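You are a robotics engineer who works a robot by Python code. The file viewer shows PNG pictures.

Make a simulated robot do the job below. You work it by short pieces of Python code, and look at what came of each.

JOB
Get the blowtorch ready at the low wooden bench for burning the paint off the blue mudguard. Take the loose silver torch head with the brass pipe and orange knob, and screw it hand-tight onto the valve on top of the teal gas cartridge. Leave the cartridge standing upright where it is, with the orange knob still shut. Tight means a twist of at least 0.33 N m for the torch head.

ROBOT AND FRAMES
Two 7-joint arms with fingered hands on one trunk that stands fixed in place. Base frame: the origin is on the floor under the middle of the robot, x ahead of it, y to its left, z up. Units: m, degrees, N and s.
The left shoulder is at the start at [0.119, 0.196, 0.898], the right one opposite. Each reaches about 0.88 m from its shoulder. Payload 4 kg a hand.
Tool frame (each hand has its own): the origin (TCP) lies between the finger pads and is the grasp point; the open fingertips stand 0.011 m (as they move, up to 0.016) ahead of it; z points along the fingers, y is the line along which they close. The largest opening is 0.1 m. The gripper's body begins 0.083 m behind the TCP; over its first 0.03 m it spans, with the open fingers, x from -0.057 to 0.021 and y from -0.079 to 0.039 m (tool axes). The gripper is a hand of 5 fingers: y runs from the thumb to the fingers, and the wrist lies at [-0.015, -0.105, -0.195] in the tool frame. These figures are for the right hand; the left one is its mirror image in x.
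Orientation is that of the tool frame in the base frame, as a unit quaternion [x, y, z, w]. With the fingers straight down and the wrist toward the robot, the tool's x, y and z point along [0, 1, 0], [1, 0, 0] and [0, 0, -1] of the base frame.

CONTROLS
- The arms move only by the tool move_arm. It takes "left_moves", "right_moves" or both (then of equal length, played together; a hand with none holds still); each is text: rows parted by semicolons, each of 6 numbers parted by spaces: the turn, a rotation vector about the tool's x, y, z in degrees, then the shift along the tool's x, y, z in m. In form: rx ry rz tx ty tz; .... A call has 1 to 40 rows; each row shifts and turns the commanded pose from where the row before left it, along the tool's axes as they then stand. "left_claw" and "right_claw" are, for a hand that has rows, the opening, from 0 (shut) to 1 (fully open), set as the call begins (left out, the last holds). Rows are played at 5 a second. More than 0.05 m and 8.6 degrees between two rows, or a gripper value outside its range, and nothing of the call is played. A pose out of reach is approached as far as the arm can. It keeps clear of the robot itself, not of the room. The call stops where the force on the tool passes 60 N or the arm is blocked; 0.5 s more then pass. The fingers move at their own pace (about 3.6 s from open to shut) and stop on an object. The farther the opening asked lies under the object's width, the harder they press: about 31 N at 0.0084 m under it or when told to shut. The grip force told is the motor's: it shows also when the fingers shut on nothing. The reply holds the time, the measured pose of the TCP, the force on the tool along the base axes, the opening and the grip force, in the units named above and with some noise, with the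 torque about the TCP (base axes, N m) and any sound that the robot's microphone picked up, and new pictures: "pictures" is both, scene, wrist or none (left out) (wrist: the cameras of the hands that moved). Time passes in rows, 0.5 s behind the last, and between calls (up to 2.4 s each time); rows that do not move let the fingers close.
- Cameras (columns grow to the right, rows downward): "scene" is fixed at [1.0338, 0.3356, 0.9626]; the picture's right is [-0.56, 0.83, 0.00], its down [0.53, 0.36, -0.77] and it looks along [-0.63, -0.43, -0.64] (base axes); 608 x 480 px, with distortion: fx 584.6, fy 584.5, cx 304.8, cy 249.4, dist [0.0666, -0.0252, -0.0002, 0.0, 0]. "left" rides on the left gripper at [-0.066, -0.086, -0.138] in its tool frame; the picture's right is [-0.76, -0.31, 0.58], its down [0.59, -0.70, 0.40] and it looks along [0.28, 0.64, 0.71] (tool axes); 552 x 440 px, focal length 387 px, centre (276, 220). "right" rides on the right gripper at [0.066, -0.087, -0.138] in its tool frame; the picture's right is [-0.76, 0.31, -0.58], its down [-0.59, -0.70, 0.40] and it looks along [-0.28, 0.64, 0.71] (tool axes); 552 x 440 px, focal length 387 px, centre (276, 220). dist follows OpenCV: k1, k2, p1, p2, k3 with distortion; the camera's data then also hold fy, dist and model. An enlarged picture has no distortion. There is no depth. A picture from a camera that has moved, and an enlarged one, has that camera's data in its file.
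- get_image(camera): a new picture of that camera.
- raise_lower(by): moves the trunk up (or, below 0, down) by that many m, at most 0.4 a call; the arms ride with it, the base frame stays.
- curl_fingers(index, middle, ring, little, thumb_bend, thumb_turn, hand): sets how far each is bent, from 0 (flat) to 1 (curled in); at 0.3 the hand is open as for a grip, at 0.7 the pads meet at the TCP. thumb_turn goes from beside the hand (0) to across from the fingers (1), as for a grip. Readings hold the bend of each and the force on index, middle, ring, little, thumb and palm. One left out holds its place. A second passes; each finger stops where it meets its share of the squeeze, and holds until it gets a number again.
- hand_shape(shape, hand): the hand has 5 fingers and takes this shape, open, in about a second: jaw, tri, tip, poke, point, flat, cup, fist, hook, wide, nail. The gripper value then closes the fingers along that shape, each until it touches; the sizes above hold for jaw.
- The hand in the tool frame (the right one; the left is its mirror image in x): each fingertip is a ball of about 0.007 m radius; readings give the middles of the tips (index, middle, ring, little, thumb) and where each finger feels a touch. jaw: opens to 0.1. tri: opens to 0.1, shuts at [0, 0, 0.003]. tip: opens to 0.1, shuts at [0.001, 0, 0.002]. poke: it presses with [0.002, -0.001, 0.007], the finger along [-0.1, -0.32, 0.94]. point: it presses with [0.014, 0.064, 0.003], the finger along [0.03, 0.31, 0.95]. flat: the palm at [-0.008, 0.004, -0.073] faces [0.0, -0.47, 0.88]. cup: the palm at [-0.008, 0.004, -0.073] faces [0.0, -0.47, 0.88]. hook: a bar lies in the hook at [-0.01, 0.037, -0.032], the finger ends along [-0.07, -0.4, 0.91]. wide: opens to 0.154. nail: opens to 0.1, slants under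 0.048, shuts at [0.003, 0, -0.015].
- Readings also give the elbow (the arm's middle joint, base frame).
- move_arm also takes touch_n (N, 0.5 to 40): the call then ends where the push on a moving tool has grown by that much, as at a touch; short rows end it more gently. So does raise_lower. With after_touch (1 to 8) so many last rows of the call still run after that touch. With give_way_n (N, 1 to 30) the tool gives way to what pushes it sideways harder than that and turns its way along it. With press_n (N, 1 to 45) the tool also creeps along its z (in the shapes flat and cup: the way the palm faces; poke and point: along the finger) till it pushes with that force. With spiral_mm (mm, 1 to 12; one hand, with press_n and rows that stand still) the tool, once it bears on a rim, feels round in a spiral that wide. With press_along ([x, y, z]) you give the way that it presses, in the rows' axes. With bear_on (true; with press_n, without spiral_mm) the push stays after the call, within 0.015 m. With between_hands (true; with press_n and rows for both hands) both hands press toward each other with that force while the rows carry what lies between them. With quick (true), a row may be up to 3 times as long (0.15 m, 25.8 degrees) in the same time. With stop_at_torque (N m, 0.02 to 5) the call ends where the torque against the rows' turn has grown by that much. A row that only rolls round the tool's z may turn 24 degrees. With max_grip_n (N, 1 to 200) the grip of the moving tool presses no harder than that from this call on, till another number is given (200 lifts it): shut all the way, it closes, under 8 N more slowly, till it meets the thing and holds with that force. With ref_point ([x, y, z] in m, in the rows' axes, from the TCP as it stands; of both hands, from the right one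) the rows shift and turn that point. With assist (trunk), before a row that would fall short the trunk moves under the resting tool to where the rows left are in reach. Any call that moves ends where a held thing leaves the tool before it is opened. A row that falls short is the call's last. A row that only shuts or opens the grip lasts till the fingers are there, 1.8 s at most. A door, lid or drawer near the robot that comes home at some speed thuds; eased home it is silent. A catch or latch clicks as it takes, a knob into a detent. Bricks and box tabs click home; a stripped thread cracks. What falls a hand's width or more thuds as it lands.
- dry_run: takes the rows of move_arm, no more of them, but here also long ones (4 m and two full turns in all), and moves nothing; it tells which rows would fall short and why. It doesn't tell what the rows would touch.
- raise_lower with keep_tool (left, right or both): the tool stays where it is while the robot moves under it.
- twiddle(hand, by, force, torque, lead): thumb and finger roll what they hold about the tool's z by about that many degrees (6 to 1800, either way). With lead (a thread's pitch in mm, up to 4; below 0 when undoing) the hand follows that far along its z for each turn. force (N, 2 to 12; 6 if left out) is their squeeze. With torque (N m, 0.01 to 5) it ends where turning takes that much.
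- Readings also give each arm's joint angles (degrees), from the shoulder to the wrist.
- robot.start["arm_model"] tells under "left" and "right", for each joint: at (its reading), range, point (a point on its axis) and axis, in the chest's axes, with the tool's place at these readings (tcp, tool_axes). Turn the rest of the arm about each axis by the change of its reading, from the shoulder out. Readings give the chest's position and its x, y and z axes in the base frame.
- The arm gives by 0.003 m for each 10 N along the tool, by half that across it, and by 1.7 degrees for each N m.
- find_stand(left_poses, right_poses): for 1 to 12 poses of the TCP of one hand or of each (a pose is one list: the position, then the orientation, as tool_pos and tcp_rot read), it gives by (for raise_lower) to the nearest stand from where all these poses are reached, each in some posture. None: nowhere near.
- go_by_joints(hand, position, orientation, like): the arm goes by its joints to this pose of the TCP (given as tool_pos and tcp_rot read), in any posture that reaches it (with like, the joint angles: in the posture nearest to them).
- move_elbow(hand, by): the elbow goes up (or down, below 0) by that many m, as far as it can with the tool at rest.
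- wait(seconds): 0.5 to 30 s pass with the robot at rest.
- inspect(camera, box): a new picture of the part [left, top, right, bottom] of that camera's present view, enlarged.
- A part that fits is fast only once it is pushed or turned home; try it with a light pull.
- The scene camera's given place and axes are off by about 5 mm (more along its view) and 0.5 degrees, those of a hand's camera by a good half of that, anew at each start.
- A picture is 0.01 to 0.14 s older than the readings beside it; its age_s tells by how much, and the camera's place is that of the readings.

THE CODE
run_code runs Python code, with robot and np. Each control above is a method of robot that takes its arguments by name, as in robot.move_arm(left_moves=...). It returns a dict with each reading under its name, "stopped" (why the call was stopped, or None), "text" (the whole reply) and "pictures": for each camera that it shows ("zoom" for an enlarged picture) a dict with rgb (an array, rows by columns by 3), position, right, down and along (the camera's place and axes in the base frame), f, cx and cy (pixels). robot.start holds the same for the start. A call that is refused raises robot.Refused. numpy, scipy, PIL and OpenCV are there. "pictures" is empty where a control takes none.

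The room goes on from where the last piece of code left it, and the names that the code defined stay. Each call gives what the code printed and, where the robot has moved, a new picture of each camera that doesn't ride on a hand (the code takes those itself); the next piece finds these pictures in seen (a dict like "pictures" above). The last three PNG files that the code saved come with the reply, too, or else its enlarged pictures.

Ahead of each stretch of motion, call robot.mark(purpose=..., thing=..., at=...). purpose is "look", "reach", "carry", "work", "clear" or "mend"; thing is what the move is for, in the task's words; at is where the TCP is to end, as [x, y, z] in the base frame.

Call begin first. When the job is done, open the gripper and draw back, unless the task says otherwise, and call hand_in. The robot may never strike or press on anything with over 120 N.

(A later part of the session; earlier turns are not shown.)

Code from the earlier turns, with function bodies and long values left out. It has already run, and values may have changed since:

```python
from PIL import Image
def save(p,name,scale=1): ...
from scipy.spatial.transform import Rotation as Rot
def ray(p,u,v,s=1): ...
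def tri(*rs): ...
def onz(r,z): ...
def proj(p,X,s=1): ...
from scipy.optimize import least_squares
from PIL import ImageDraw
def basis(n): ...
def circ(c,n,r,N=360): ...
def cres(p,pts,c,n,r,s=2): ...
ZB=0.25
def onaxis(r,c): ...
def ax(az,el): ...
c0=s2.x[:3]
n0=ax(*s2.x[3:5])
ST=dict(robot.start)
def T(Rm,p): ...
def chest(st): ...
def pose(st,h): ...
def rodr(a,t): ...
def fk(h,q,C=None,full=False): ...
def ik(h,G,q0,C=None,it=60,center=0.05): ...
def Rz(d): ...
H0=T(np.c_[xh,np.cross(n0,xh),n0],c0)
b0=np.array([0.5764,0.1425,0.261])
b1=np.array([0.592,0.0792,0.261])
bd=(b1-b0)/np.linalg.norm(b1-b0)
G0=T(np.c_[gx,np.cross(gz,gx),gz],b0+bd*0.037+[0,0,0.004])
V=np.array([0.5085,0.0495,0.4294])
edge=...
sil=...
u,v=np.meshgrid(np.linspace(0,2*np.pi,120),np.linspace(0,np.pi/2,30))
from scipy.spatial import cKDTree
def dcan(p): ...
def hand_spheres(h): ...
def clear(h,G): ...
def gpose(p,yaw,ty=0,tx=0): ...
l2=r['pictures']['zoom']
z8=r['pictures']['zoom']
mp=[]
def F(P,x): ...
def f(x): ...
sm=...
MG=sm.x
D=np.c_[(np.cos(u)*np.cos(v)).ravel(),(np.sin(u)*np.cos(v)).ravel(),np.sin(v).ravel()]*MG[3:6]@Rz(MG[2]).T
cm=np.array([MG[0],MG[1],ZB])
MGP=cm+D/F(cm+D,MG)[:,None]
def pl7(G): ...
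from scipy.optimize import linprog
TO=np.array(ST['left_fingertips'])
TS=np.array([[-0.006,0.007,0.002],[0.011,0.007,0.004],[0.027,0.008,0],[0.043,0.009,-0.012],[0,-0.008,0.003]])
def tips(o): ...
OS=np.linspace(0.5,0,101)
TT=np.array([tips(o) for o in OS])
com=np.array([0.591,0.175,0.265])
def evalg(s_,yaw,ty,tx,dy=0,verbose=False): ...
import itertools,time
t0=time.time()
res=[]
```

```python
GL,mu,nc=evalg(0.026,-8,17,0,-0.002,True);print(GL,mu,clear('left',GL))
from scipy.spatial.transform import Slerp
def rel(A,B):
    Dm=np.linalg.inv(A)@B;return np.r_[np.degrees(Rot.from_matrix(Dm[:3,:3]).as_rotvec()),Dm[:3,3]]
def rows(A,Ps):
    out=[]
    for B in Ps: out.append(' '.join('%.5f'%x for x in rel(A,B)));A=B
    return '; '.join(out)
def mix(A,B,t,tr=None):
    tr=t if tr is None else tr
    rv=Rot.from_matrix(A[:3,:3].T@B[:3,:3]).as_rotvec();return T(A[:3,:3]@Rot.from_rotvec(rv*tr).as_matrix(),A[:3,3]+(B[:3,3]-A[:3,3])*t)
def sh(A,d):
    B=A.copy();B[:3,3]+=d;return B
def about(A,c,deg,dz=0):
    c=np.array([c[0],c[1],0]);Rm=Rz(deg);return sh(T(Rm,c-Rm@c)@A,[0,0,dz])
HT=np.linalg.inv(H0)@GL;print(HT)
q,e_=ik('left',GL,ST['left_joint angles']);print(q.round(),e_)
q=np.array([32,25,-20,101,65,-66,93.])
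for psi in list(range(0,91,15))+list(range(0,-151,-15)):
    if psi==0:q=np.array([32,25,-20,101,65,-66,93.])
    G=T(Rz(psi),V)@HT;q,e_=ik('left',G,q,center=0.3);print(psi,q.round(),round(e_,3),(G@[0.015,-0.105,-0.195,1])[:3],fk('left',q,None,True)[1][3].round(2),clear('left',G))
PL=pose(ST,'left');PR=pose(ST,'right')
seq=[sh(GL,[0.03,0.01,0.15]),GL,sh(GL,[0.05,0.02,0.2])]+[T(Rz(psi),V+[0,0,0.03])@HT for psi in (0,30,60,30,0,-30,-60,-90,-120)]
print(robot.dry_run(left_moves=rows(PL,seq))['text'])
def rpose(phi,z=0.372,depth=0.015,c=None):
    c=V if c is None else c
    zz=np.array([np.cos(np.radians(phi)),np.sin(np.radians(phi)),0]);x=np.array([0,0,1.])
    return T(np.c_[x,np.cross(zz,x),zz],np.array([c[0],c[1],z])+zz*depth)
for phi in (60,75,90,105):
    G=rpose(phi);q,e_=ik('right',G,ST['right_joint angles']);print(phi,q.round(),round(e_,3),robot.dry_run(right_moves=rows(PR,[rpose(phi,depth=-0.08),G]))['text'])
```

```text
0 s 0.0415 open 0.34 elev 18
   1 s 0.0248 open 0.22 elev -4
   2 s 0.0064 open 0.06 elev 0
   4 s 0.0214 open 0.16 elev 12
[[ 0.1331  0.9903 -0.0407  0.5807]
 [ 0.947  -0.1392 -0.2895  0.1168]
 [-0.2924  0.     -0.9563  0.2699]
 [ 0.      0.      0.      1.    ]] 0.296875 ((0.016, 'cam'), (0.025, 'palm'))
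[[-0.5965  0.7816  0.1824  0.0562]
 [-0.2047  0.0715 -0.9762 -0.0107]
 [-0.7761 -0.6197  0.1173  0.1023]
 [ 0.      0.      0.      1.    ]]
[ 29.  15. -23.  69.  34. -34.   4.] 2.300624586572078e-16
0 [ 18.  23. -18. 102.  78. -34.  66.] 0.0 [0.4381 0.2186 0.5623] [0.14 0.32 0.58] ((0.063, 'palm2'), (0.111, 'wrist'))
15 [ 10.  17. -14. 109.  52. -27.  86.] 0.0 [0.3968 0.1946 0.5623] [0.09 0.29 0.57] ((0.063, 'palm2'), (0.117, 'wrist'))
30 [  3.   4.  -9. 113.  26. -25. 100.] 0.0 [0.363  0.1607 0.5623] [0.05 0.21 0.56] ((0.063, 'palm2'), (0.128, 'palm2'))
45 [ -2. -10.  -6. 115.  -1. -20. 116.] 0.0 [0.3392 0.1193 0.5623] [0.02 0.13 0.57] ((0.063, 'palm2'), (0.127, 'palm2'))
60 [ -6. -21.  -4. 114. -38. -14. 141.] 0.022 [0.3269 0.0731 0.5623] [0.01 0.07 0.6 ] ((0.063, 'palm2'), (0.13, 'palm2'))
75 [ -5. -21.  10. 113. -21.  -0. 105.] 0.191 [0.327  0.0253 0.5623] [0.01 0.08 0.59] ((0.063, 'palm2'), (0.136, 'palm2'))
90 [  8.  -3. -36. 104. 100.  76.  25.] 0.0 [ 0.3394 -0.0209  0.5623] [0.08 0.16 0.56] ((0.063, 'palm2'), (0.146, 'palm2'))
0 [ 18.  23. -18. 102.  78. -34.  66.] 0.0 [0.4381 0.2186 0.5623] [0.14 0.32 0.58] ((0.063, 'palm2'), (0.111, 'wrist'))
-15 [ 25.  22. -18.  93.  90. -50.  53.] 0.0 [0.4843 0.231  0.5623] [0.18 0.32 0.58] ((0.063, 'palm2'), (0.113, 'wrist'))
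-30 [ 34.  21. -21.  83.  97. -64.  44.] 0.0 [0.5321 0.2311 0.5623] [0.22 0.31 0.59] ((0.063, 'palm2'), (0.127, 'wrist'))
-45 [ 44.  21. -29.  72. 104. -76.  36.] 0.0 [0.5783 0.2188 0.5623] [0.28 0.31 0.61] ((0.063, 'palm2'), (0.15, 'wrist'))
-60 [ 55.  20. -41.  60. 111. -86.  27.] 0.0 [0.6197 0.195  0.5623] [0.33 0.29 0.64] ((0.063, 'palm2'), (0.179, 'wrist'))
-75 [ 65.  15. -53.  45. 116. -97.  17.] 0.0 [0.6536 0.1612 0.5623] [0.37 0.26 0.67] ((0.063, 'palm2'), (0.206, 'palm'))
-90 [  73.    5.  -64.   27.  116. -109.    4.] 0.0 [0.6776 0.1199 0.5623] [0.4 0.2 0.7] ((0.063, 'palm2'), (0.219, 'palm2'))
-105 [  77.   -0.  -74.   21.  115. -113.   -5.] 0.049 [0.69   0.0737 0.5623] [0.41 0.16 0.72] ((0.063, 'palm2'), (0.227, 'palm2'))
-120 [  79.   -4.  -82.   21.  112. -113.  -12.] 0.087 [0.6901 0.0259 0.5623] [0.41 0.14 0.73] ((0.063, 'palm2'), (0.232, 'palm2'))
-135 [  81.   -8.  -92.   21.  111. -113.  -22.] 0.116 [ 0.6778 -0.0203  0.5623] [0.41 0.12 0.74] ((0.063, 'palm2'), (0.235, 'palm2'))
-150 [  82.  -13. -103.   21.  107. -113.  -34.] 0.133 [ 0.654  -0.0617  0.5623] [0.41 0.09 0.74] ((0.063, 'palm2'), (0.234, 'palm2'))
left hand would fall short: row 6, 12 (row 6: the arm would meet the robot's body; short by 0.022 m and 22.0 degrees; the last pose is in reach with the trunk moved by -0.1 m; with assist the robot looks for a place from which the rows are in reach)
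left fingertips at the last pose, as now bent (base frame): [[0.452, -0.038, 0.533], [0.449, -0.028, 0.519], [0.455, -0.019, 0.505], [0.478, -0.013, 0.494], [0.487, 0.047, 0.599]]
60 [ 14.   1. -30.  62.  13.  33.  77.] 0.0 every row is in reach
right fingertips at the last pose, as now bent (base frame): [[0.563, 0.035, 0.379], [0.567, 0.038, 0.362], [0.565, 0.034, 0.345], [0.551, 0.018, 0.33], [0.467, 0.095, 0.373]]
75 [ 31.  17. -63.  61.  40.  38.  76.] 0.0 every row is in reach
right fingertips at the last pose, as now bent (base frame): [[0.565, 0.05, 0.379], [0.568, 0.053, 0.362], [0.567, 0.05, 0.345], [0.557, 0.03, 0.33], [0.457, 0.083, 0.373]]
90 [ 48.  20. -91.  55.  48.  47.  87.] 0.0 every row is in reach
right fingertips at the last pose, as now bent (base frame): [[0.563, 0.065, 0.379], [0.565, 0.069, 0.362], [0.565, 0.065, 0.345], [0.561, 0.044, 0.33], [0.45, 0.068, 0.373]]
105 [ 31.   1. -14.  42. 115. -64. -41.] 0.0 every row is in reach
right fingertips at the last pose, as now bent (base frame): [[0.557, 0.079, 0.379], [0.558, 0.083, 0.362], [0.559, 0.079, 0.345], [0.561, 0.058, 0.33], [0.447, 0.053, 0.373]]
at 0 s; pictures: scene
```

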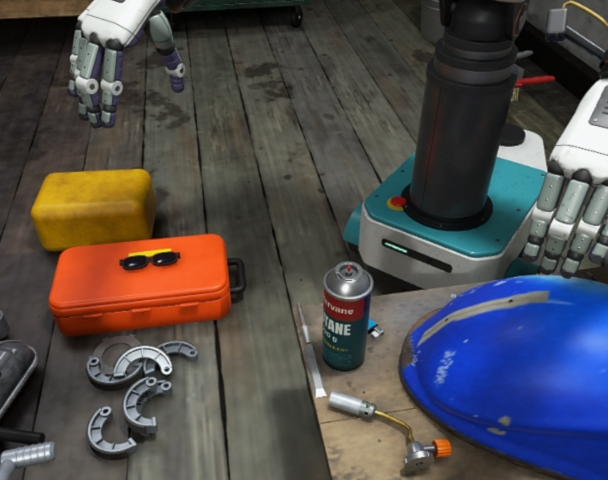

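```python
def ease(t,a=0.25):
    vmax=1/(1-a)
    return np.where(t<a,vmax*t*t/(2*a),np.where(t>1-a,1-vmax*(1-t)**2/(2*a),vmax*(t-a/2)))
def bez(P,t):
    P=[np.array(p,float) for p in P]
    while len(P)>1: P=[a+(b-a)*t for a,b in zip(P[:-1],P[1:])]
    return P[0]
def path(A,B,ctrl,n,r0=0,r1=1):
    out=[]
    for t in ease(np.arange(1,n+1)/n):
        M=mix(A,B,t,float(np.clip((t-r0)/(r1-r0),0,1)));M[:3,3]=bez([A[:3,3]]+list(ctrl)+[B[:3,3]],t);out.append(M)
    return out
CMD={'left':PL.copy(),'right':PR.copy()}
def upd(r):
    ST.update({k:v for k,v in r.items() if k not in('pictures',)})
def show(r,hs=('left','right')):
    print('t',r.get('time'),'stopped',r['stopped'])
    for ln in r['text'].split('\n'):
        if any(ln.startswith(h) for h in hs) or not (ln.startswith('left_') or ln.startswith('right_')): print(' ',ln)
def go(left=None,right=None,**kw):
    a={}
    if left is not None:a['left_moves']=rows(CMD['left'],left)
    if right is not None:a['right_moves']=rows(CMD['right'],right)
    r=robot.move_arm(**a,**kw);upd(r)
    for h,P in (('left',left),('right',right)):
        if P is not None: CMD[h]=P[-1].copy() if (r['stopped'] is None and 'press_n' not in kw and 'give_way_n' not in kw) else pose(r,h)
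    return r
A=sh(GL,[0.003,0.004,0.085]);pL=path(PL,A,[A[:3,3]+[0,0.01,0.16]],18,0,0.85)
PHI=80
B=rpose(PHI,depth=-0.085);pR=path(PR,B,[B[:3,3]-B[:3,2]*0.11+[0.02,0,0.03]],18,0,0.95)
print([min(clear('left',G)) for G in pL[::3]+[pL[-1]]],[min(clear('right',G)) for G in pR[-3:]])
d=robot.dry_run(left_moves=rows(PL,pL),right_moves=rows(PR,pR));print(d['text'])
if 'every row' in d['text']:
    robot.mark(purpose='reach',thing='torch head (left hand) and gas cartridge (right hand)',at=[float(x) for x in GL[:3,3]])
    r=go(pL,pR,left_claw=0.56,pictures='both');show(r);P1=r['pictures']
    Image.fromarray(np.hstack([P1['left']['rgb'],P1['right']['rgb']])).save('w.png')
```

```text
[(0.227, 'thumbm'), (0.214, 'thumbm'), (0.185, 'thumbm'), (0.122, 'thumbm'), (0.071, 'thumbm'), (0.044, 'thumbm'), (0.043, 'thumbm')] [(0.099, 'thumbm'), (0.094, 'thumbm'), (0.093, 'thumbm')]
every row is in reach
left fingertips at the last pose, as now bent (base frame): [[0.637, 0.106, 0.358], [0.641, 0.121, 0.349], [0.645, 0.138, 0.348], [0.642, 0.159, 0.364], [0.526, 0.127, 0.353]]
right fingertips at the last pose, as now bent (base frame): [[0.547, -0.043, 0.379], [0.55, -0.04, 0.362], [0.549, -0.044, 0.345], [0.541, -0.064, 0.33], [0.436, -0.021, 0.373]]
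t 4.9 stopped None
  time: 4.9
  left_tool_pos: [0.5838, 0.1194, 0.3572]
  left_tcp_rot: [0.746, 0.649, -0.113, 0.097]
  left_force: [0.1, 0.9, -0.5]
  left_torque: [-0.01, 0.01, 0.03]
  left_opening: 0.0592
  left_grip_force: 0.0
  left_shape: jaw
  left_bend: [0.47, 0.48, 0.47, 0.47, 0.47, 1.0]
  left_finger forces: [0.0, 0.0, 0.1, 0.1, 0.0, 0.1]
  left_fingertips: [[-0.0058, 0.0357, 0.0036], [0.0098, 0.0348, 0.0044], [0.0267, 0.0352, 0.0008], [0.0431, 0.0362, -0.0144], [-0.0005, -0.0359, 0.0026]]
  left_joint angles: [25.5, 16.6, -17.5, 88.6, 28.4, -50.5, 10.2]
  left_elbow: [0.1798, 0.2872, 0.571]
  right_tool_pos: [0.4923, -0.0344, 0.3737]
  right_tcp_rot: [0.543, 0.454, 0.541, -0.454]
  right_force: [-1.0, -1.1, 0.0]
  right_torque: [0.07, -0.01, 0.0]
  right_opening: 0.1
  right_grip_force: 0.0
  right_shape: jaw
  right_bend: [0.3, 0.3, 0.3, 0.3, 0.3, 0.98]
  right_finger forces: [0.1, 0.0, 0.1, 0.0, 0.0, 0.0]
  right_fingertips: [[0.0057, 0.0544, 0.0004], [-0.0106, 0.0576, 0.0039], [-0.0277, 0.0578, -0.0004], [-0.0429, 0.0534, -0.0213], [0.0003, -0.0581, 0.0028]]
  right_joint angles: [40.1, 32.3, -84.2, 65.4, 53.2, 49.5, 79.5]
  right_elbow: [0.2294, -0.3561, 0.6102]
  left joints allow a turn about the tool's z of: [110.0, -160.0]
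  right joints allow a turn about the tool's z of: [80.0, -40.0]
  trunk travel left (down, up): [-0.101, 0.646]
  chest position: [0.0997, -0.0008, 0.9033]
  chest axes: [[0.9426, -0.0003, -0.3339], [0.0003, 1.0, 0.0], [0.3339, -0.0001, 0.9426]]
at 5 s; pictures: scene, w.png
```

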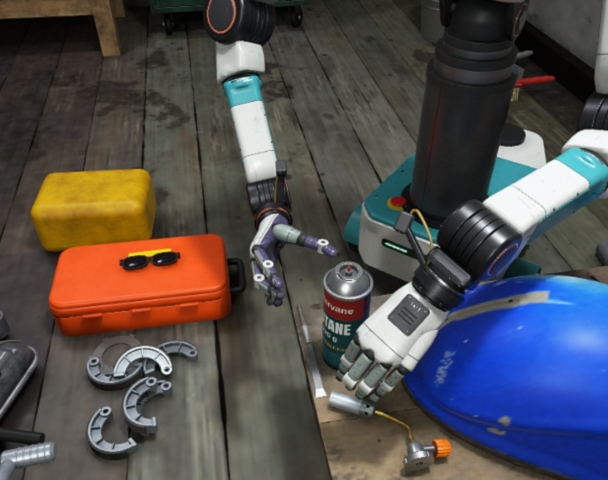

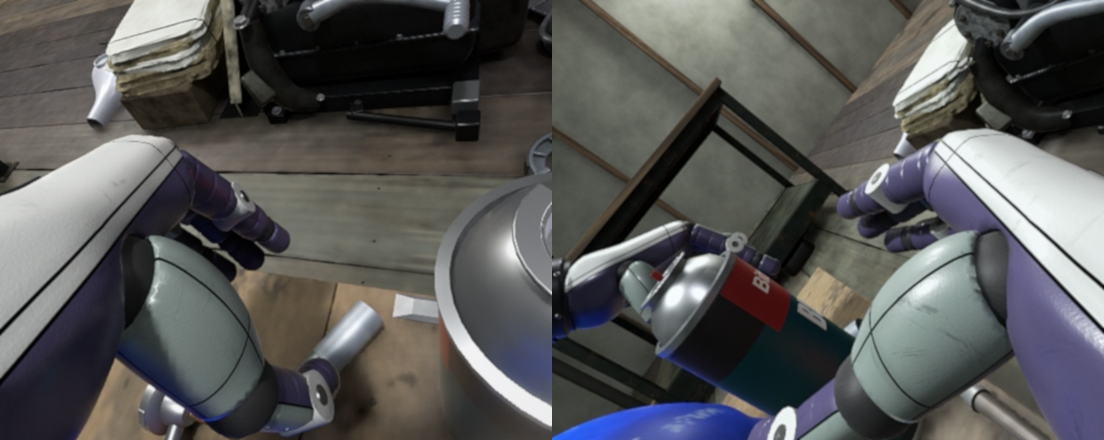

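```python
def ov(p,name,curves=(),pts=(),s=2,sph=()):
    im=Image.fromarray(p['rgb']).resize((p['rgb'].shape[1]*s,p['rgb'].shape[0]*s),Image.LANCZOS);d=ImageDraw.Draw(im)
    for c in curves:
        d.line([tuple(x) for x in proj(p,c,s)],fill=(0,255,0),width=1)
    for x in pts:
        u_,v_=proj(p,x,s)[0];d.ellipse([u_-3,v_-3,u_+3,v_+3],outline=(255,255,0))
    for x,r_ in sph:
        d.line([tuple(y) for y in proj(p,circ(x,x-p['position'],r_,60),s)],fill=(255,0,255),width=1)
    im.save(name)
def zoom(cam,box): return robot.inspect(camera=cam,box=[int(b) for b in box])['pictures']['zoom']
cur=[circ([V[0],V[1],0.4087],[0,0,1],0.0345),circ(V,[0,0,1],0.0187),circ(b1,bd,0.011),circ(b0+bd*0.003,bd,0.011),circ(c0,n0,0.0194)]
l3=zoom('left',[280,223,552,440]);ov(l3,'a.png',cur)
r1=zoom('right',[60,215,260,375]);ov(r1,'b.png',cur,[[V[0],V[1],0.4357]])
s1=zoom('scene',[300,180,608,423]);Pn=pose(ST,'left');ov(s1,'c.png',sph=[((Pn@np.r_[p,1])[:3],r_) for n_,p,r_ in hand_spheres('left')]+[((Pn@np.r_[p,1])[:3],0.007) for p in ST['left_fingertips']])
```

```text
at 5 s; pictures: a.png, b.png, c.png
```

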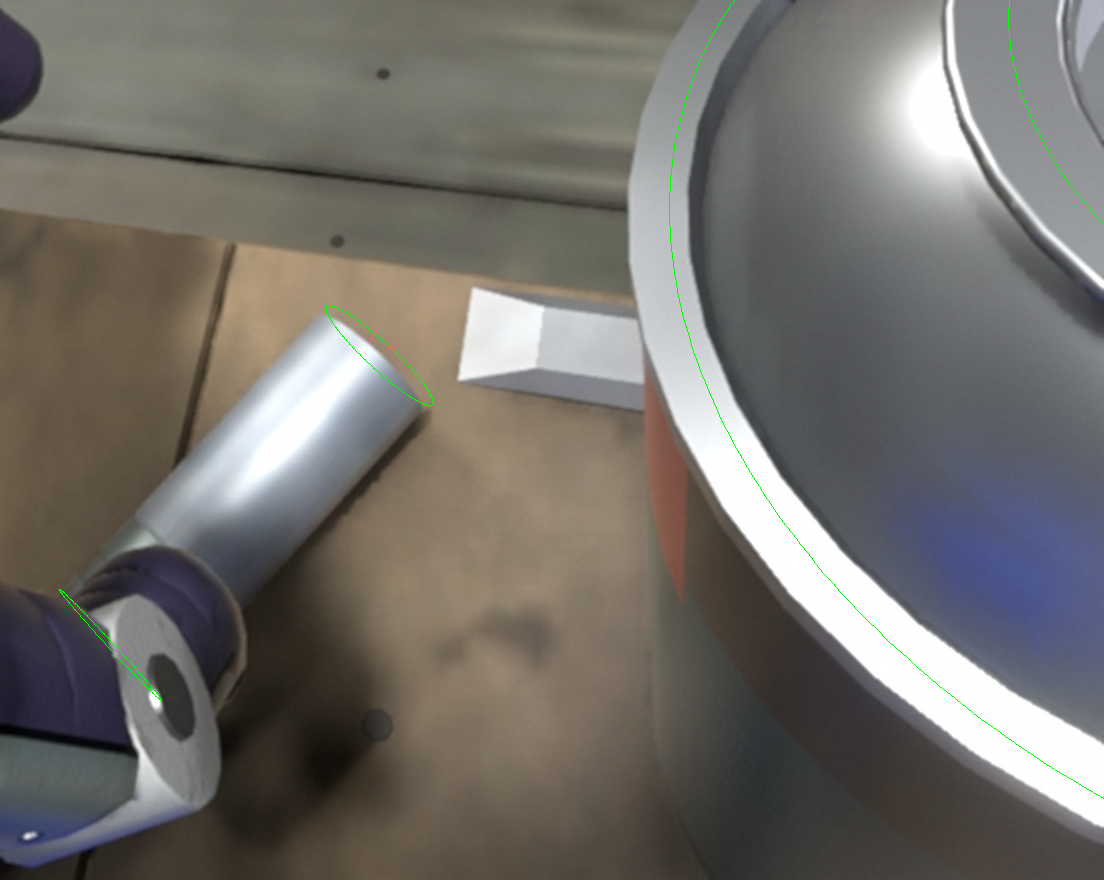

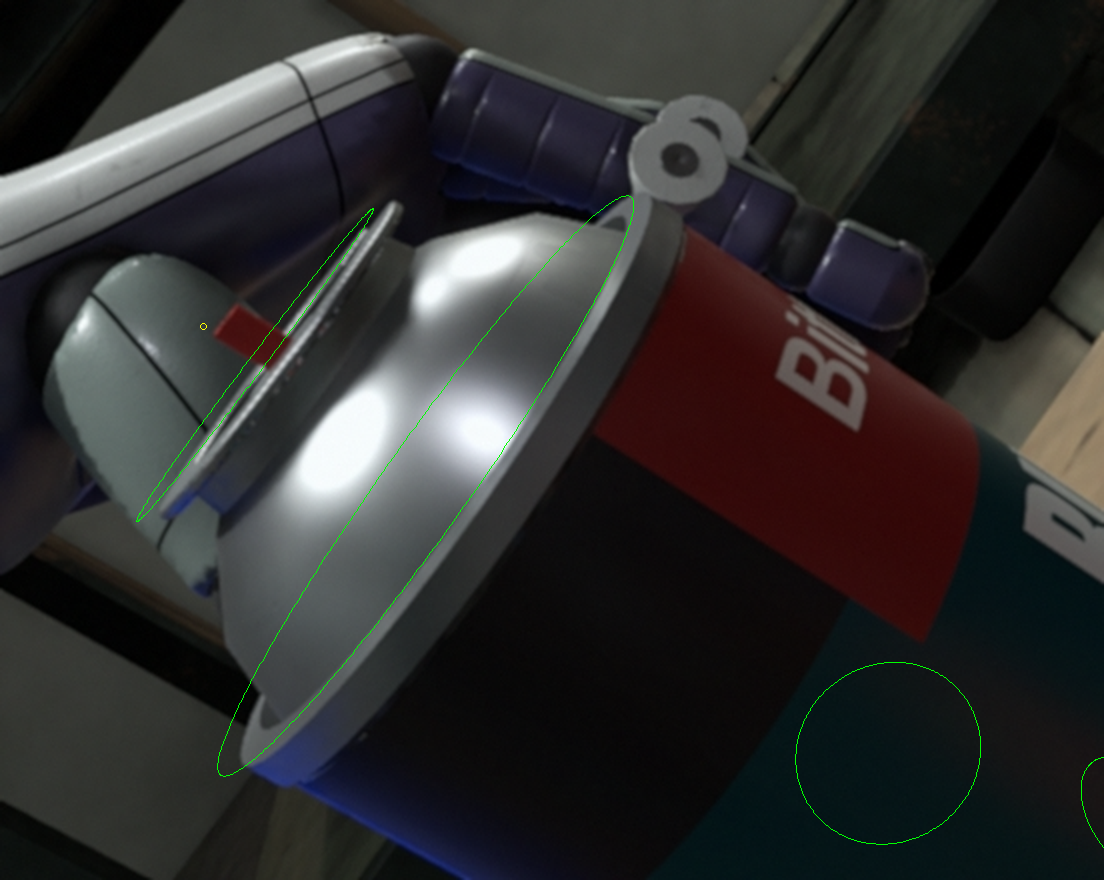

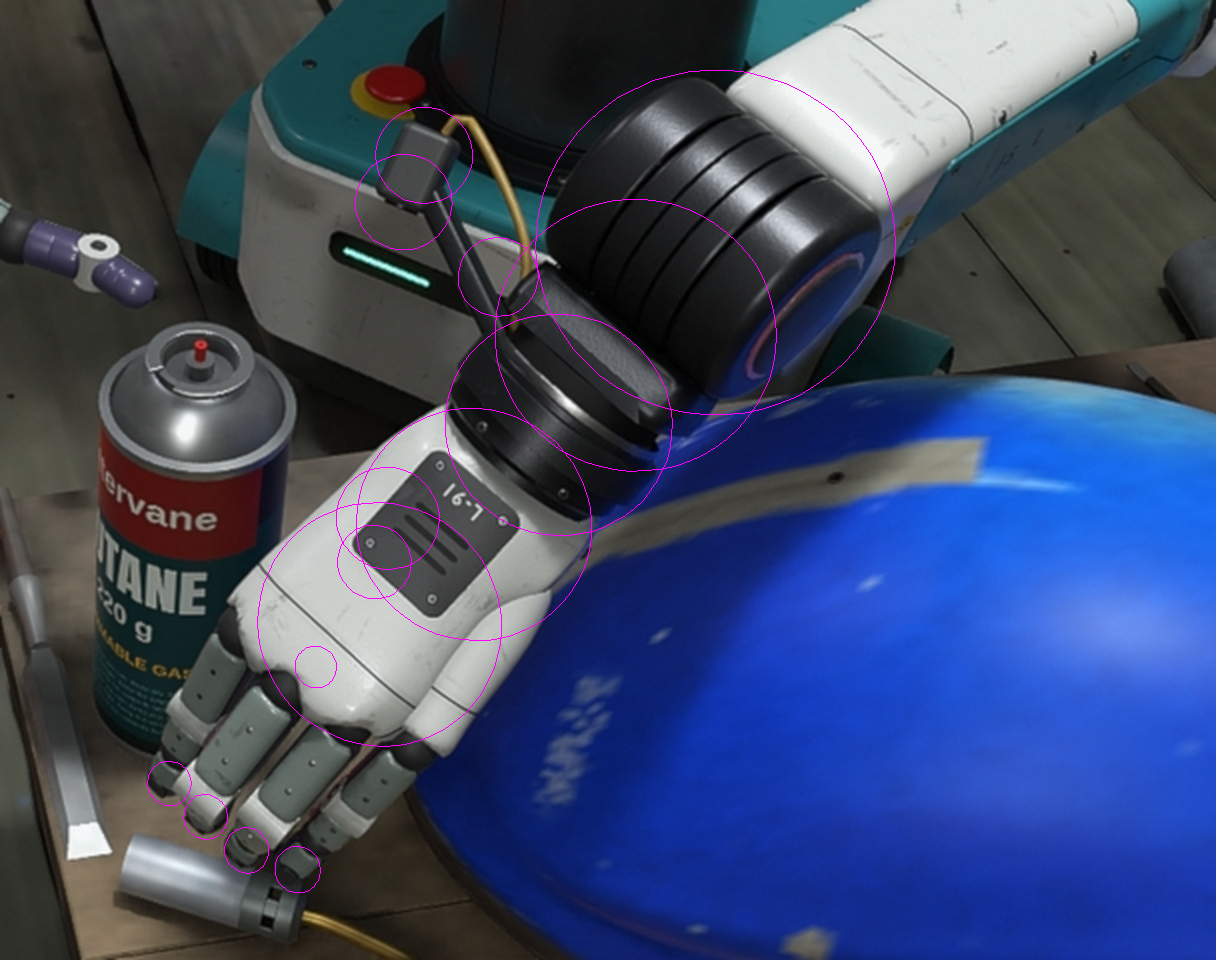

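```python
GL[:3,3]+=[0,0.001,0];GL[2,3]=0.2662
A=sh(GL,[0,0,0.012])
r=go(path(CMD['left'],A,[],7),left_claw=0.5);show(r,('left',))
if r['stopped'] is None and np.linalg.norm(r['left_force'])<2.5:
    r=go([sh(A,[0,0,-0.002*k]) for k in range(1,8)],touch_n=2.5,pictures='wrist');show(r,('left',));save(r['pictures']['left'],'a.png',2)
    save(zoom('scene',[300,320,480,462]),'b.png',2)
```

```text
t 6.7 stopped None
  time: 6.7
  left_tool_pos: [0.5803, 0.116, 0.2806]
  left_tcp_rot: [0.746, 0.649, -0.113, 0.097]
  left_force: [0.9, -0.4, 0.2]
  left_torque: [0.01, 0.03, 0.0]
  left_opening: 0.0513
  left_grip_force: 0.0
  left_shape: jaw
  left_bend: [0.5, 0.5, 0.5, 0.5, 0.5, 1.0]
  left_finger forces: [0.1, 0.2, 0.1, 0.1, 0.0, 0.1]
  left_fingertips: [[-0.0062, 0.0322, 0.0042], [0.0101, 0.0318, 0.0041], [0.0268, 0.0327, 0.0009], [0.0425, 0.0334, -0.0127], [0.0003, -0.0331, 0.0036]]
  left_joint angles: [27.5, 14.0, -20.2, 72.2, 32.0, -37.4, 3.2]
  left_elbow: [0.1947, 0.2657, 0.5692]
  left joints allow a turn about the tool's z of: [70.0, -130.0]
  trunk travel left (down, up): [-0.101, 0.646]
  chest position: [0.0997, -0.0008, 0.9033]
  chest axes: [[0.9426, -0.0002, -0.3339], [0.0002, 1.0, 0.0], [0.3339, -0.0001, 0.9426]]
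t 9.0 stopped stopped in row 7 (left hand): the force on the tool changed by as much as was asked; the commanded pose now lies on the row's line, as far along as the tool got
  time: 9.0
  left_tool_pos: [0.5814, 0.117, 0.2667]
  left_tcp_rot: [0.746, 0.649, -0.113, 0.097]
  left_force: [0.0, -1.0, 0.9]
  left_torque: [-0.02, -0.04, -0.01]
  left_opening: 0.0517
  left_grip_force: 0.1
  left_shape: jaw
  left_bend: [0.5, 0.5, 0.5, 0.5, 0.5, 1.0]
  left_finger forces: [0.1, 0.0, 0.2, 0.0, 0.0, 0.0]
  left_fingertips: [[-0.0062, 0.0322, 0.0042], [0.0101, 0.0318, 0.0041], [0.0272, 0.0321, 0.0019], [0.0425, 0.0334, -0.0127], [0.0003, -0.0331, 0.0036]]
  left_joint angles: [28.4, 13.6, -20.9, 68.6, 33.5, -34.8, 1.5]
  left_elbow: [0.1977, 0.2669, 0.5715]
  left joints allow a turn about the tool's z of: [60.0, -120.0]
  trunk travel left (down, up): [-0.101, 0.646]
  chest position: [0.0998, -0.0008, 0.9032]
  chest axes: [[0.9426, 0.0, -0.334], [0.0, 1.0, 0.0], [0.334, 0.0, 0.9426]]
  stopped in row 7 (left hand): the force on the tool changed by as much as was asked; the commanded pose now lies on the row's line, as far along as the tool got
at 9 s; pictures: scene, a.png, b.png
```

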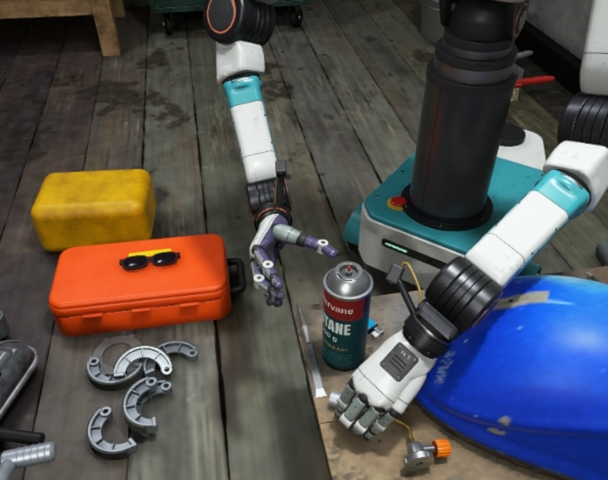

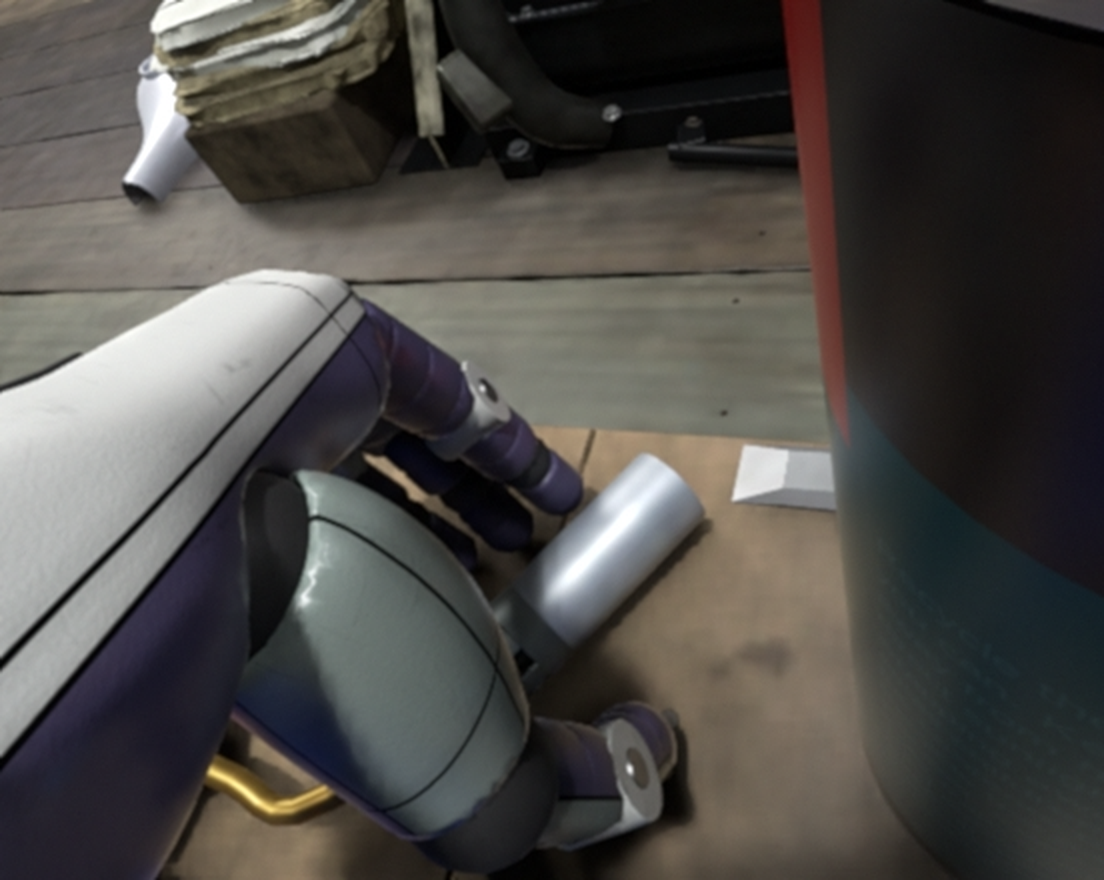

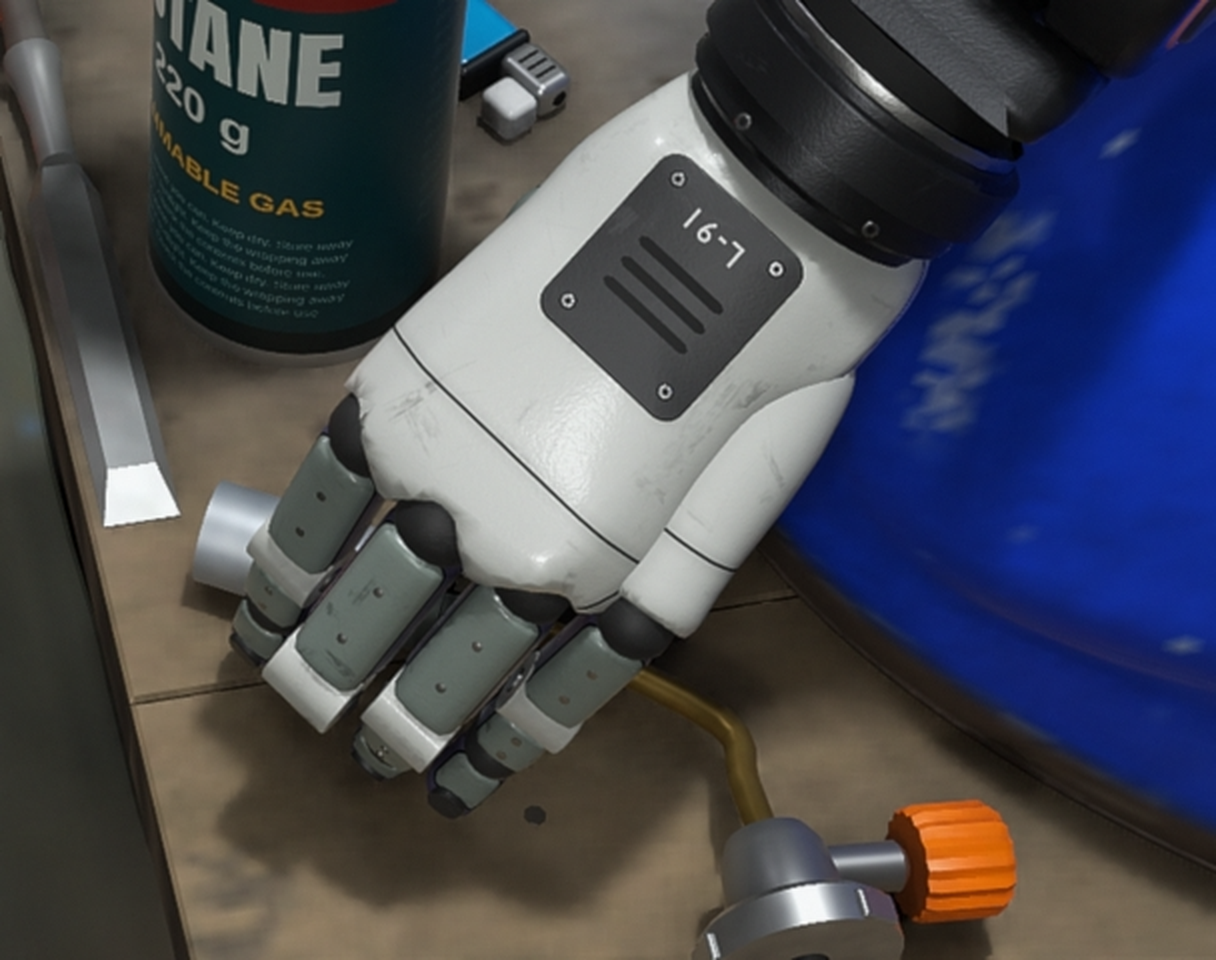

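```python
A=sh(CMD['left'],[0,0,0.0003])
r=go([A]*10,left_claw=0,pictures='wrist');show(r,('left',));save(r['pictures']['left'],'a.png',2)
save(zoom('scene',[300,338,480,480]),'b.png',2)
```

```text
t 12.8 stopped None
  time: 12.8
  left_tool_pos: [0.5807, 0.1172, 0.2675]
  left_tcp_rot: [0.746, 0.648, -0.113, 0.098]
  left_force: [-0.5, -0.9, 2.3]
  left_mean force: [-0.22, 0.01, 2.89]
  left_torque: [-0.06, -0.06, -0.06]
  left_opening: 0.0091
  left_grip_force: 31.2
  left_shape: jaw
  left_bend: [0.63, 0.66, 0.7, 0.7, 0.63, 1.0]
  left_finger forces: [16.0, 9.7, 2.7, 0.0, 28.1, 0.1]
  left_fingertips: [[-0.0043, 0.015, 0.0033], [0.0133, 0.0125, 0.0034], [0.0272, 0.0078, 0.0], [0.0427, 0.0091, -0.0118], [-0.0012, -0.0143, 0.003]]
  left_touch: [[-0.0046, 0.0121, 0.0055], [0.0123, 0.0079, 0.0044], [0.0245, 0.003, -0.0001], -, [0.0013, -0.0109, 0.0035]]
  left_joint angles: [28.3, 13.8, -20.9, 68.8, 33.9, -34.9, 1.3]
  left_elbow: [0.1986, 0.2683, 0.5713]
  left joints allow a turn about the tool's z of: [60.0, -120.0]
  trunk travel left (down, up): [-0.101, 0.646]
  chest position: [0.0997, -0.0008, 0.9033]
  chest axes: [[0.9427, -0.0001, -0.3338], [0.0001, 1.0, 0.0001], [0.3338, -0.0001, 0.9427]]
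at 13 s; pictures: scene, a.png, b.png
```

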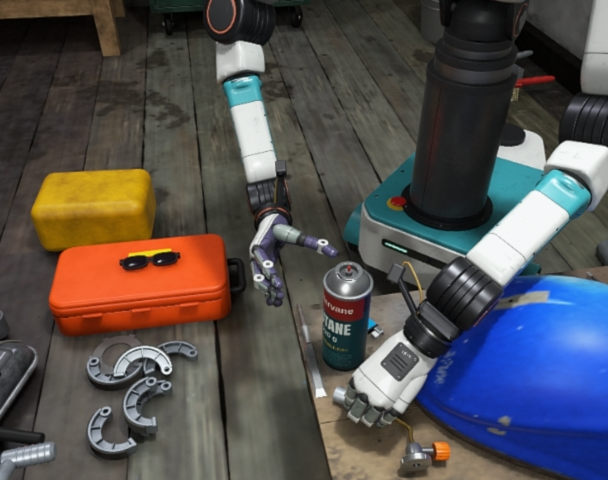

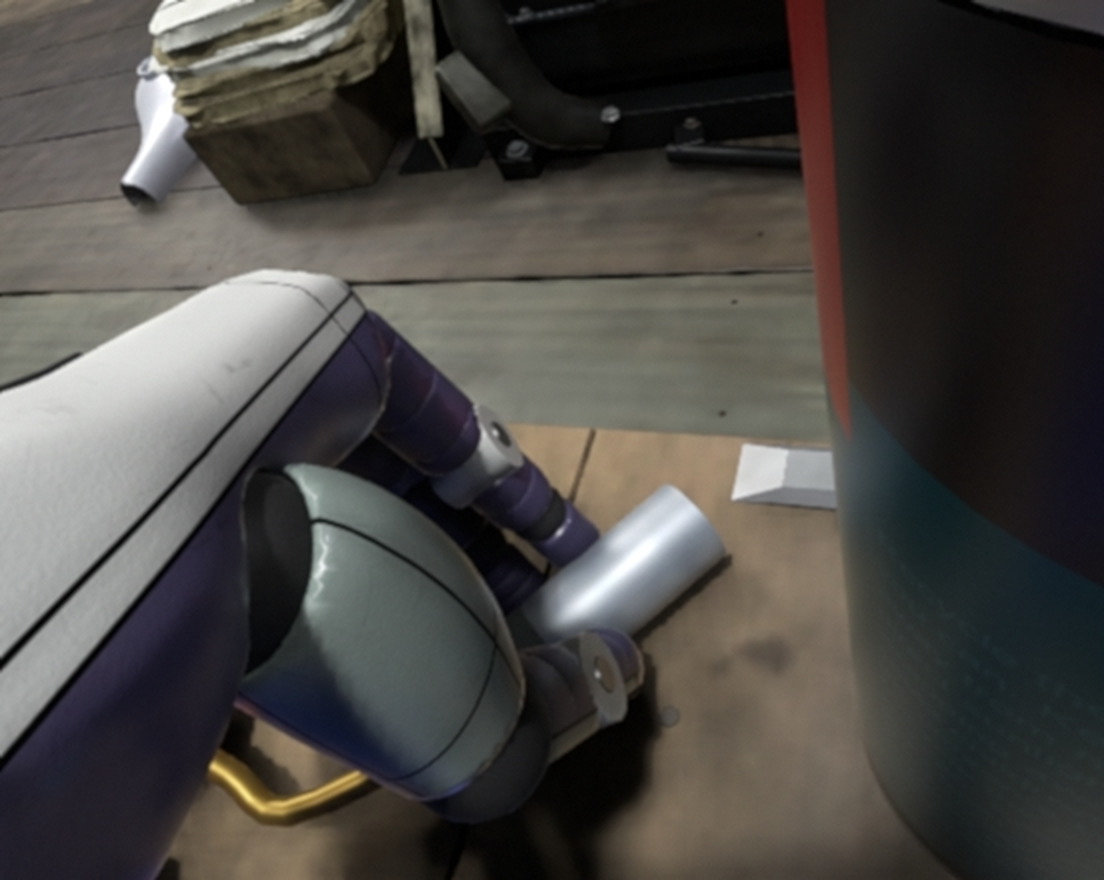

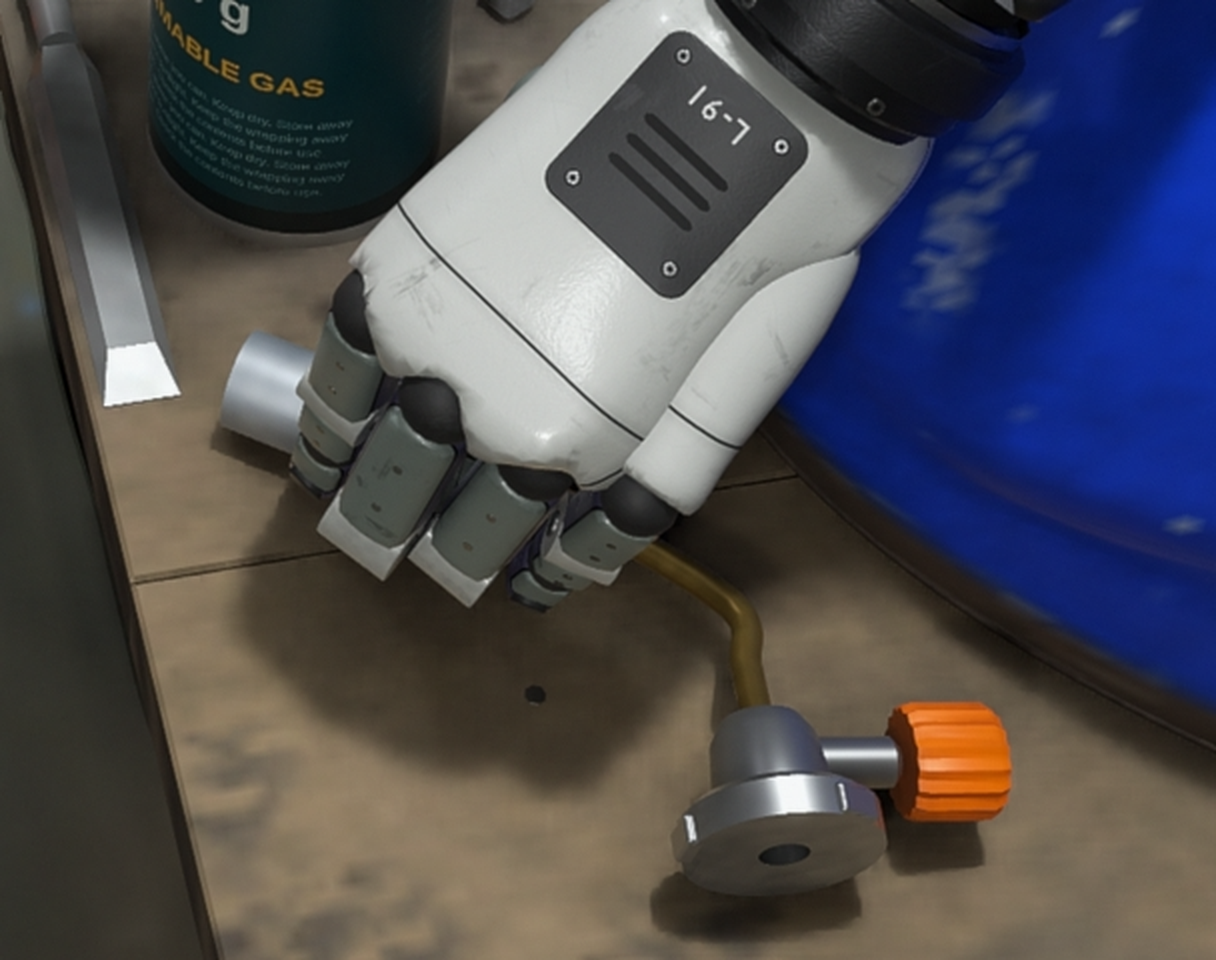

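```python
s2a=zoom('scene',[300,338,480,480]);Pg=pose(ST,'left');lg=r['pictures']['left']
robot.mark(purpose='carry',thing='torch head',at=[float(x) for x in (T(Rz(30),V)@HT)[:3,3]])
A=sh(CMD['left'],[0.002,0.003,0.05])
r=go(path(CMD['left'],A,[],7),pictures='wrist');show(r,('left',));save(r['pictures']['left'],'a.png',2)
s2b=zoom('scene',[300,320,480,462]);save(s2b,'b.png',2)
```

```text
t 14.5 stopped None
  time: 14.5
  left_tool_pos: [0.5825, 0.1209, 0.3165]
  left_tcp_rot: [0.746, 0.649, -0.113, 0.097]
  left_force: [0.9, 0.3, -1.3]
  left_torque: [-0.07, 0.04, -0.03]
  left_opening: 0.0094
  left_grip_force: 31.0
  left_shape: jaw
  left_bend: [0.63, 0.66, 0.69, 0.7, 0.63, 1.0]
  left_finger forces: [15.1, 12.3, 2.4, 0.0, 28.9, 0.0]
  left_fingertips: [[-0.0043, 0.015, 0.0033], [0.0105, 0.0125, 0.0039], [0.0281, 0.0083, 0.0003], [0.0427, 0.0091, -0.0118], [-0.0007, -0.0164, 0.0034]]
  left_touch: [[-0.0059, 0.0111, 0.0055], [0.0082, 0.0086, 0.0037], [0.0262, 0.0032, 0.0006], -, [0.0006, -0.0122, 0.0044]]
  left_joint angles: [26.3, 15.7, -18.8, 80.6, 30.3, -43.7, 6.8]
  left_elbow: [0.187, 0.2811, 0.5699]
  left joints allow a turn about the tool's z of: [90.0, -140.0]
  trunk travel left (down, up): [-0.101, 0.646]
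  chest position: [0.0999, -0.0008, 0.9033]
  chest axes: [[0.9426, -0.0001, -0.334], [0.0001, 1.0, 0.0], [0.334, -0.0001, 0.9426]]
at 15 s; pictures: scene, a.png, b.png
```

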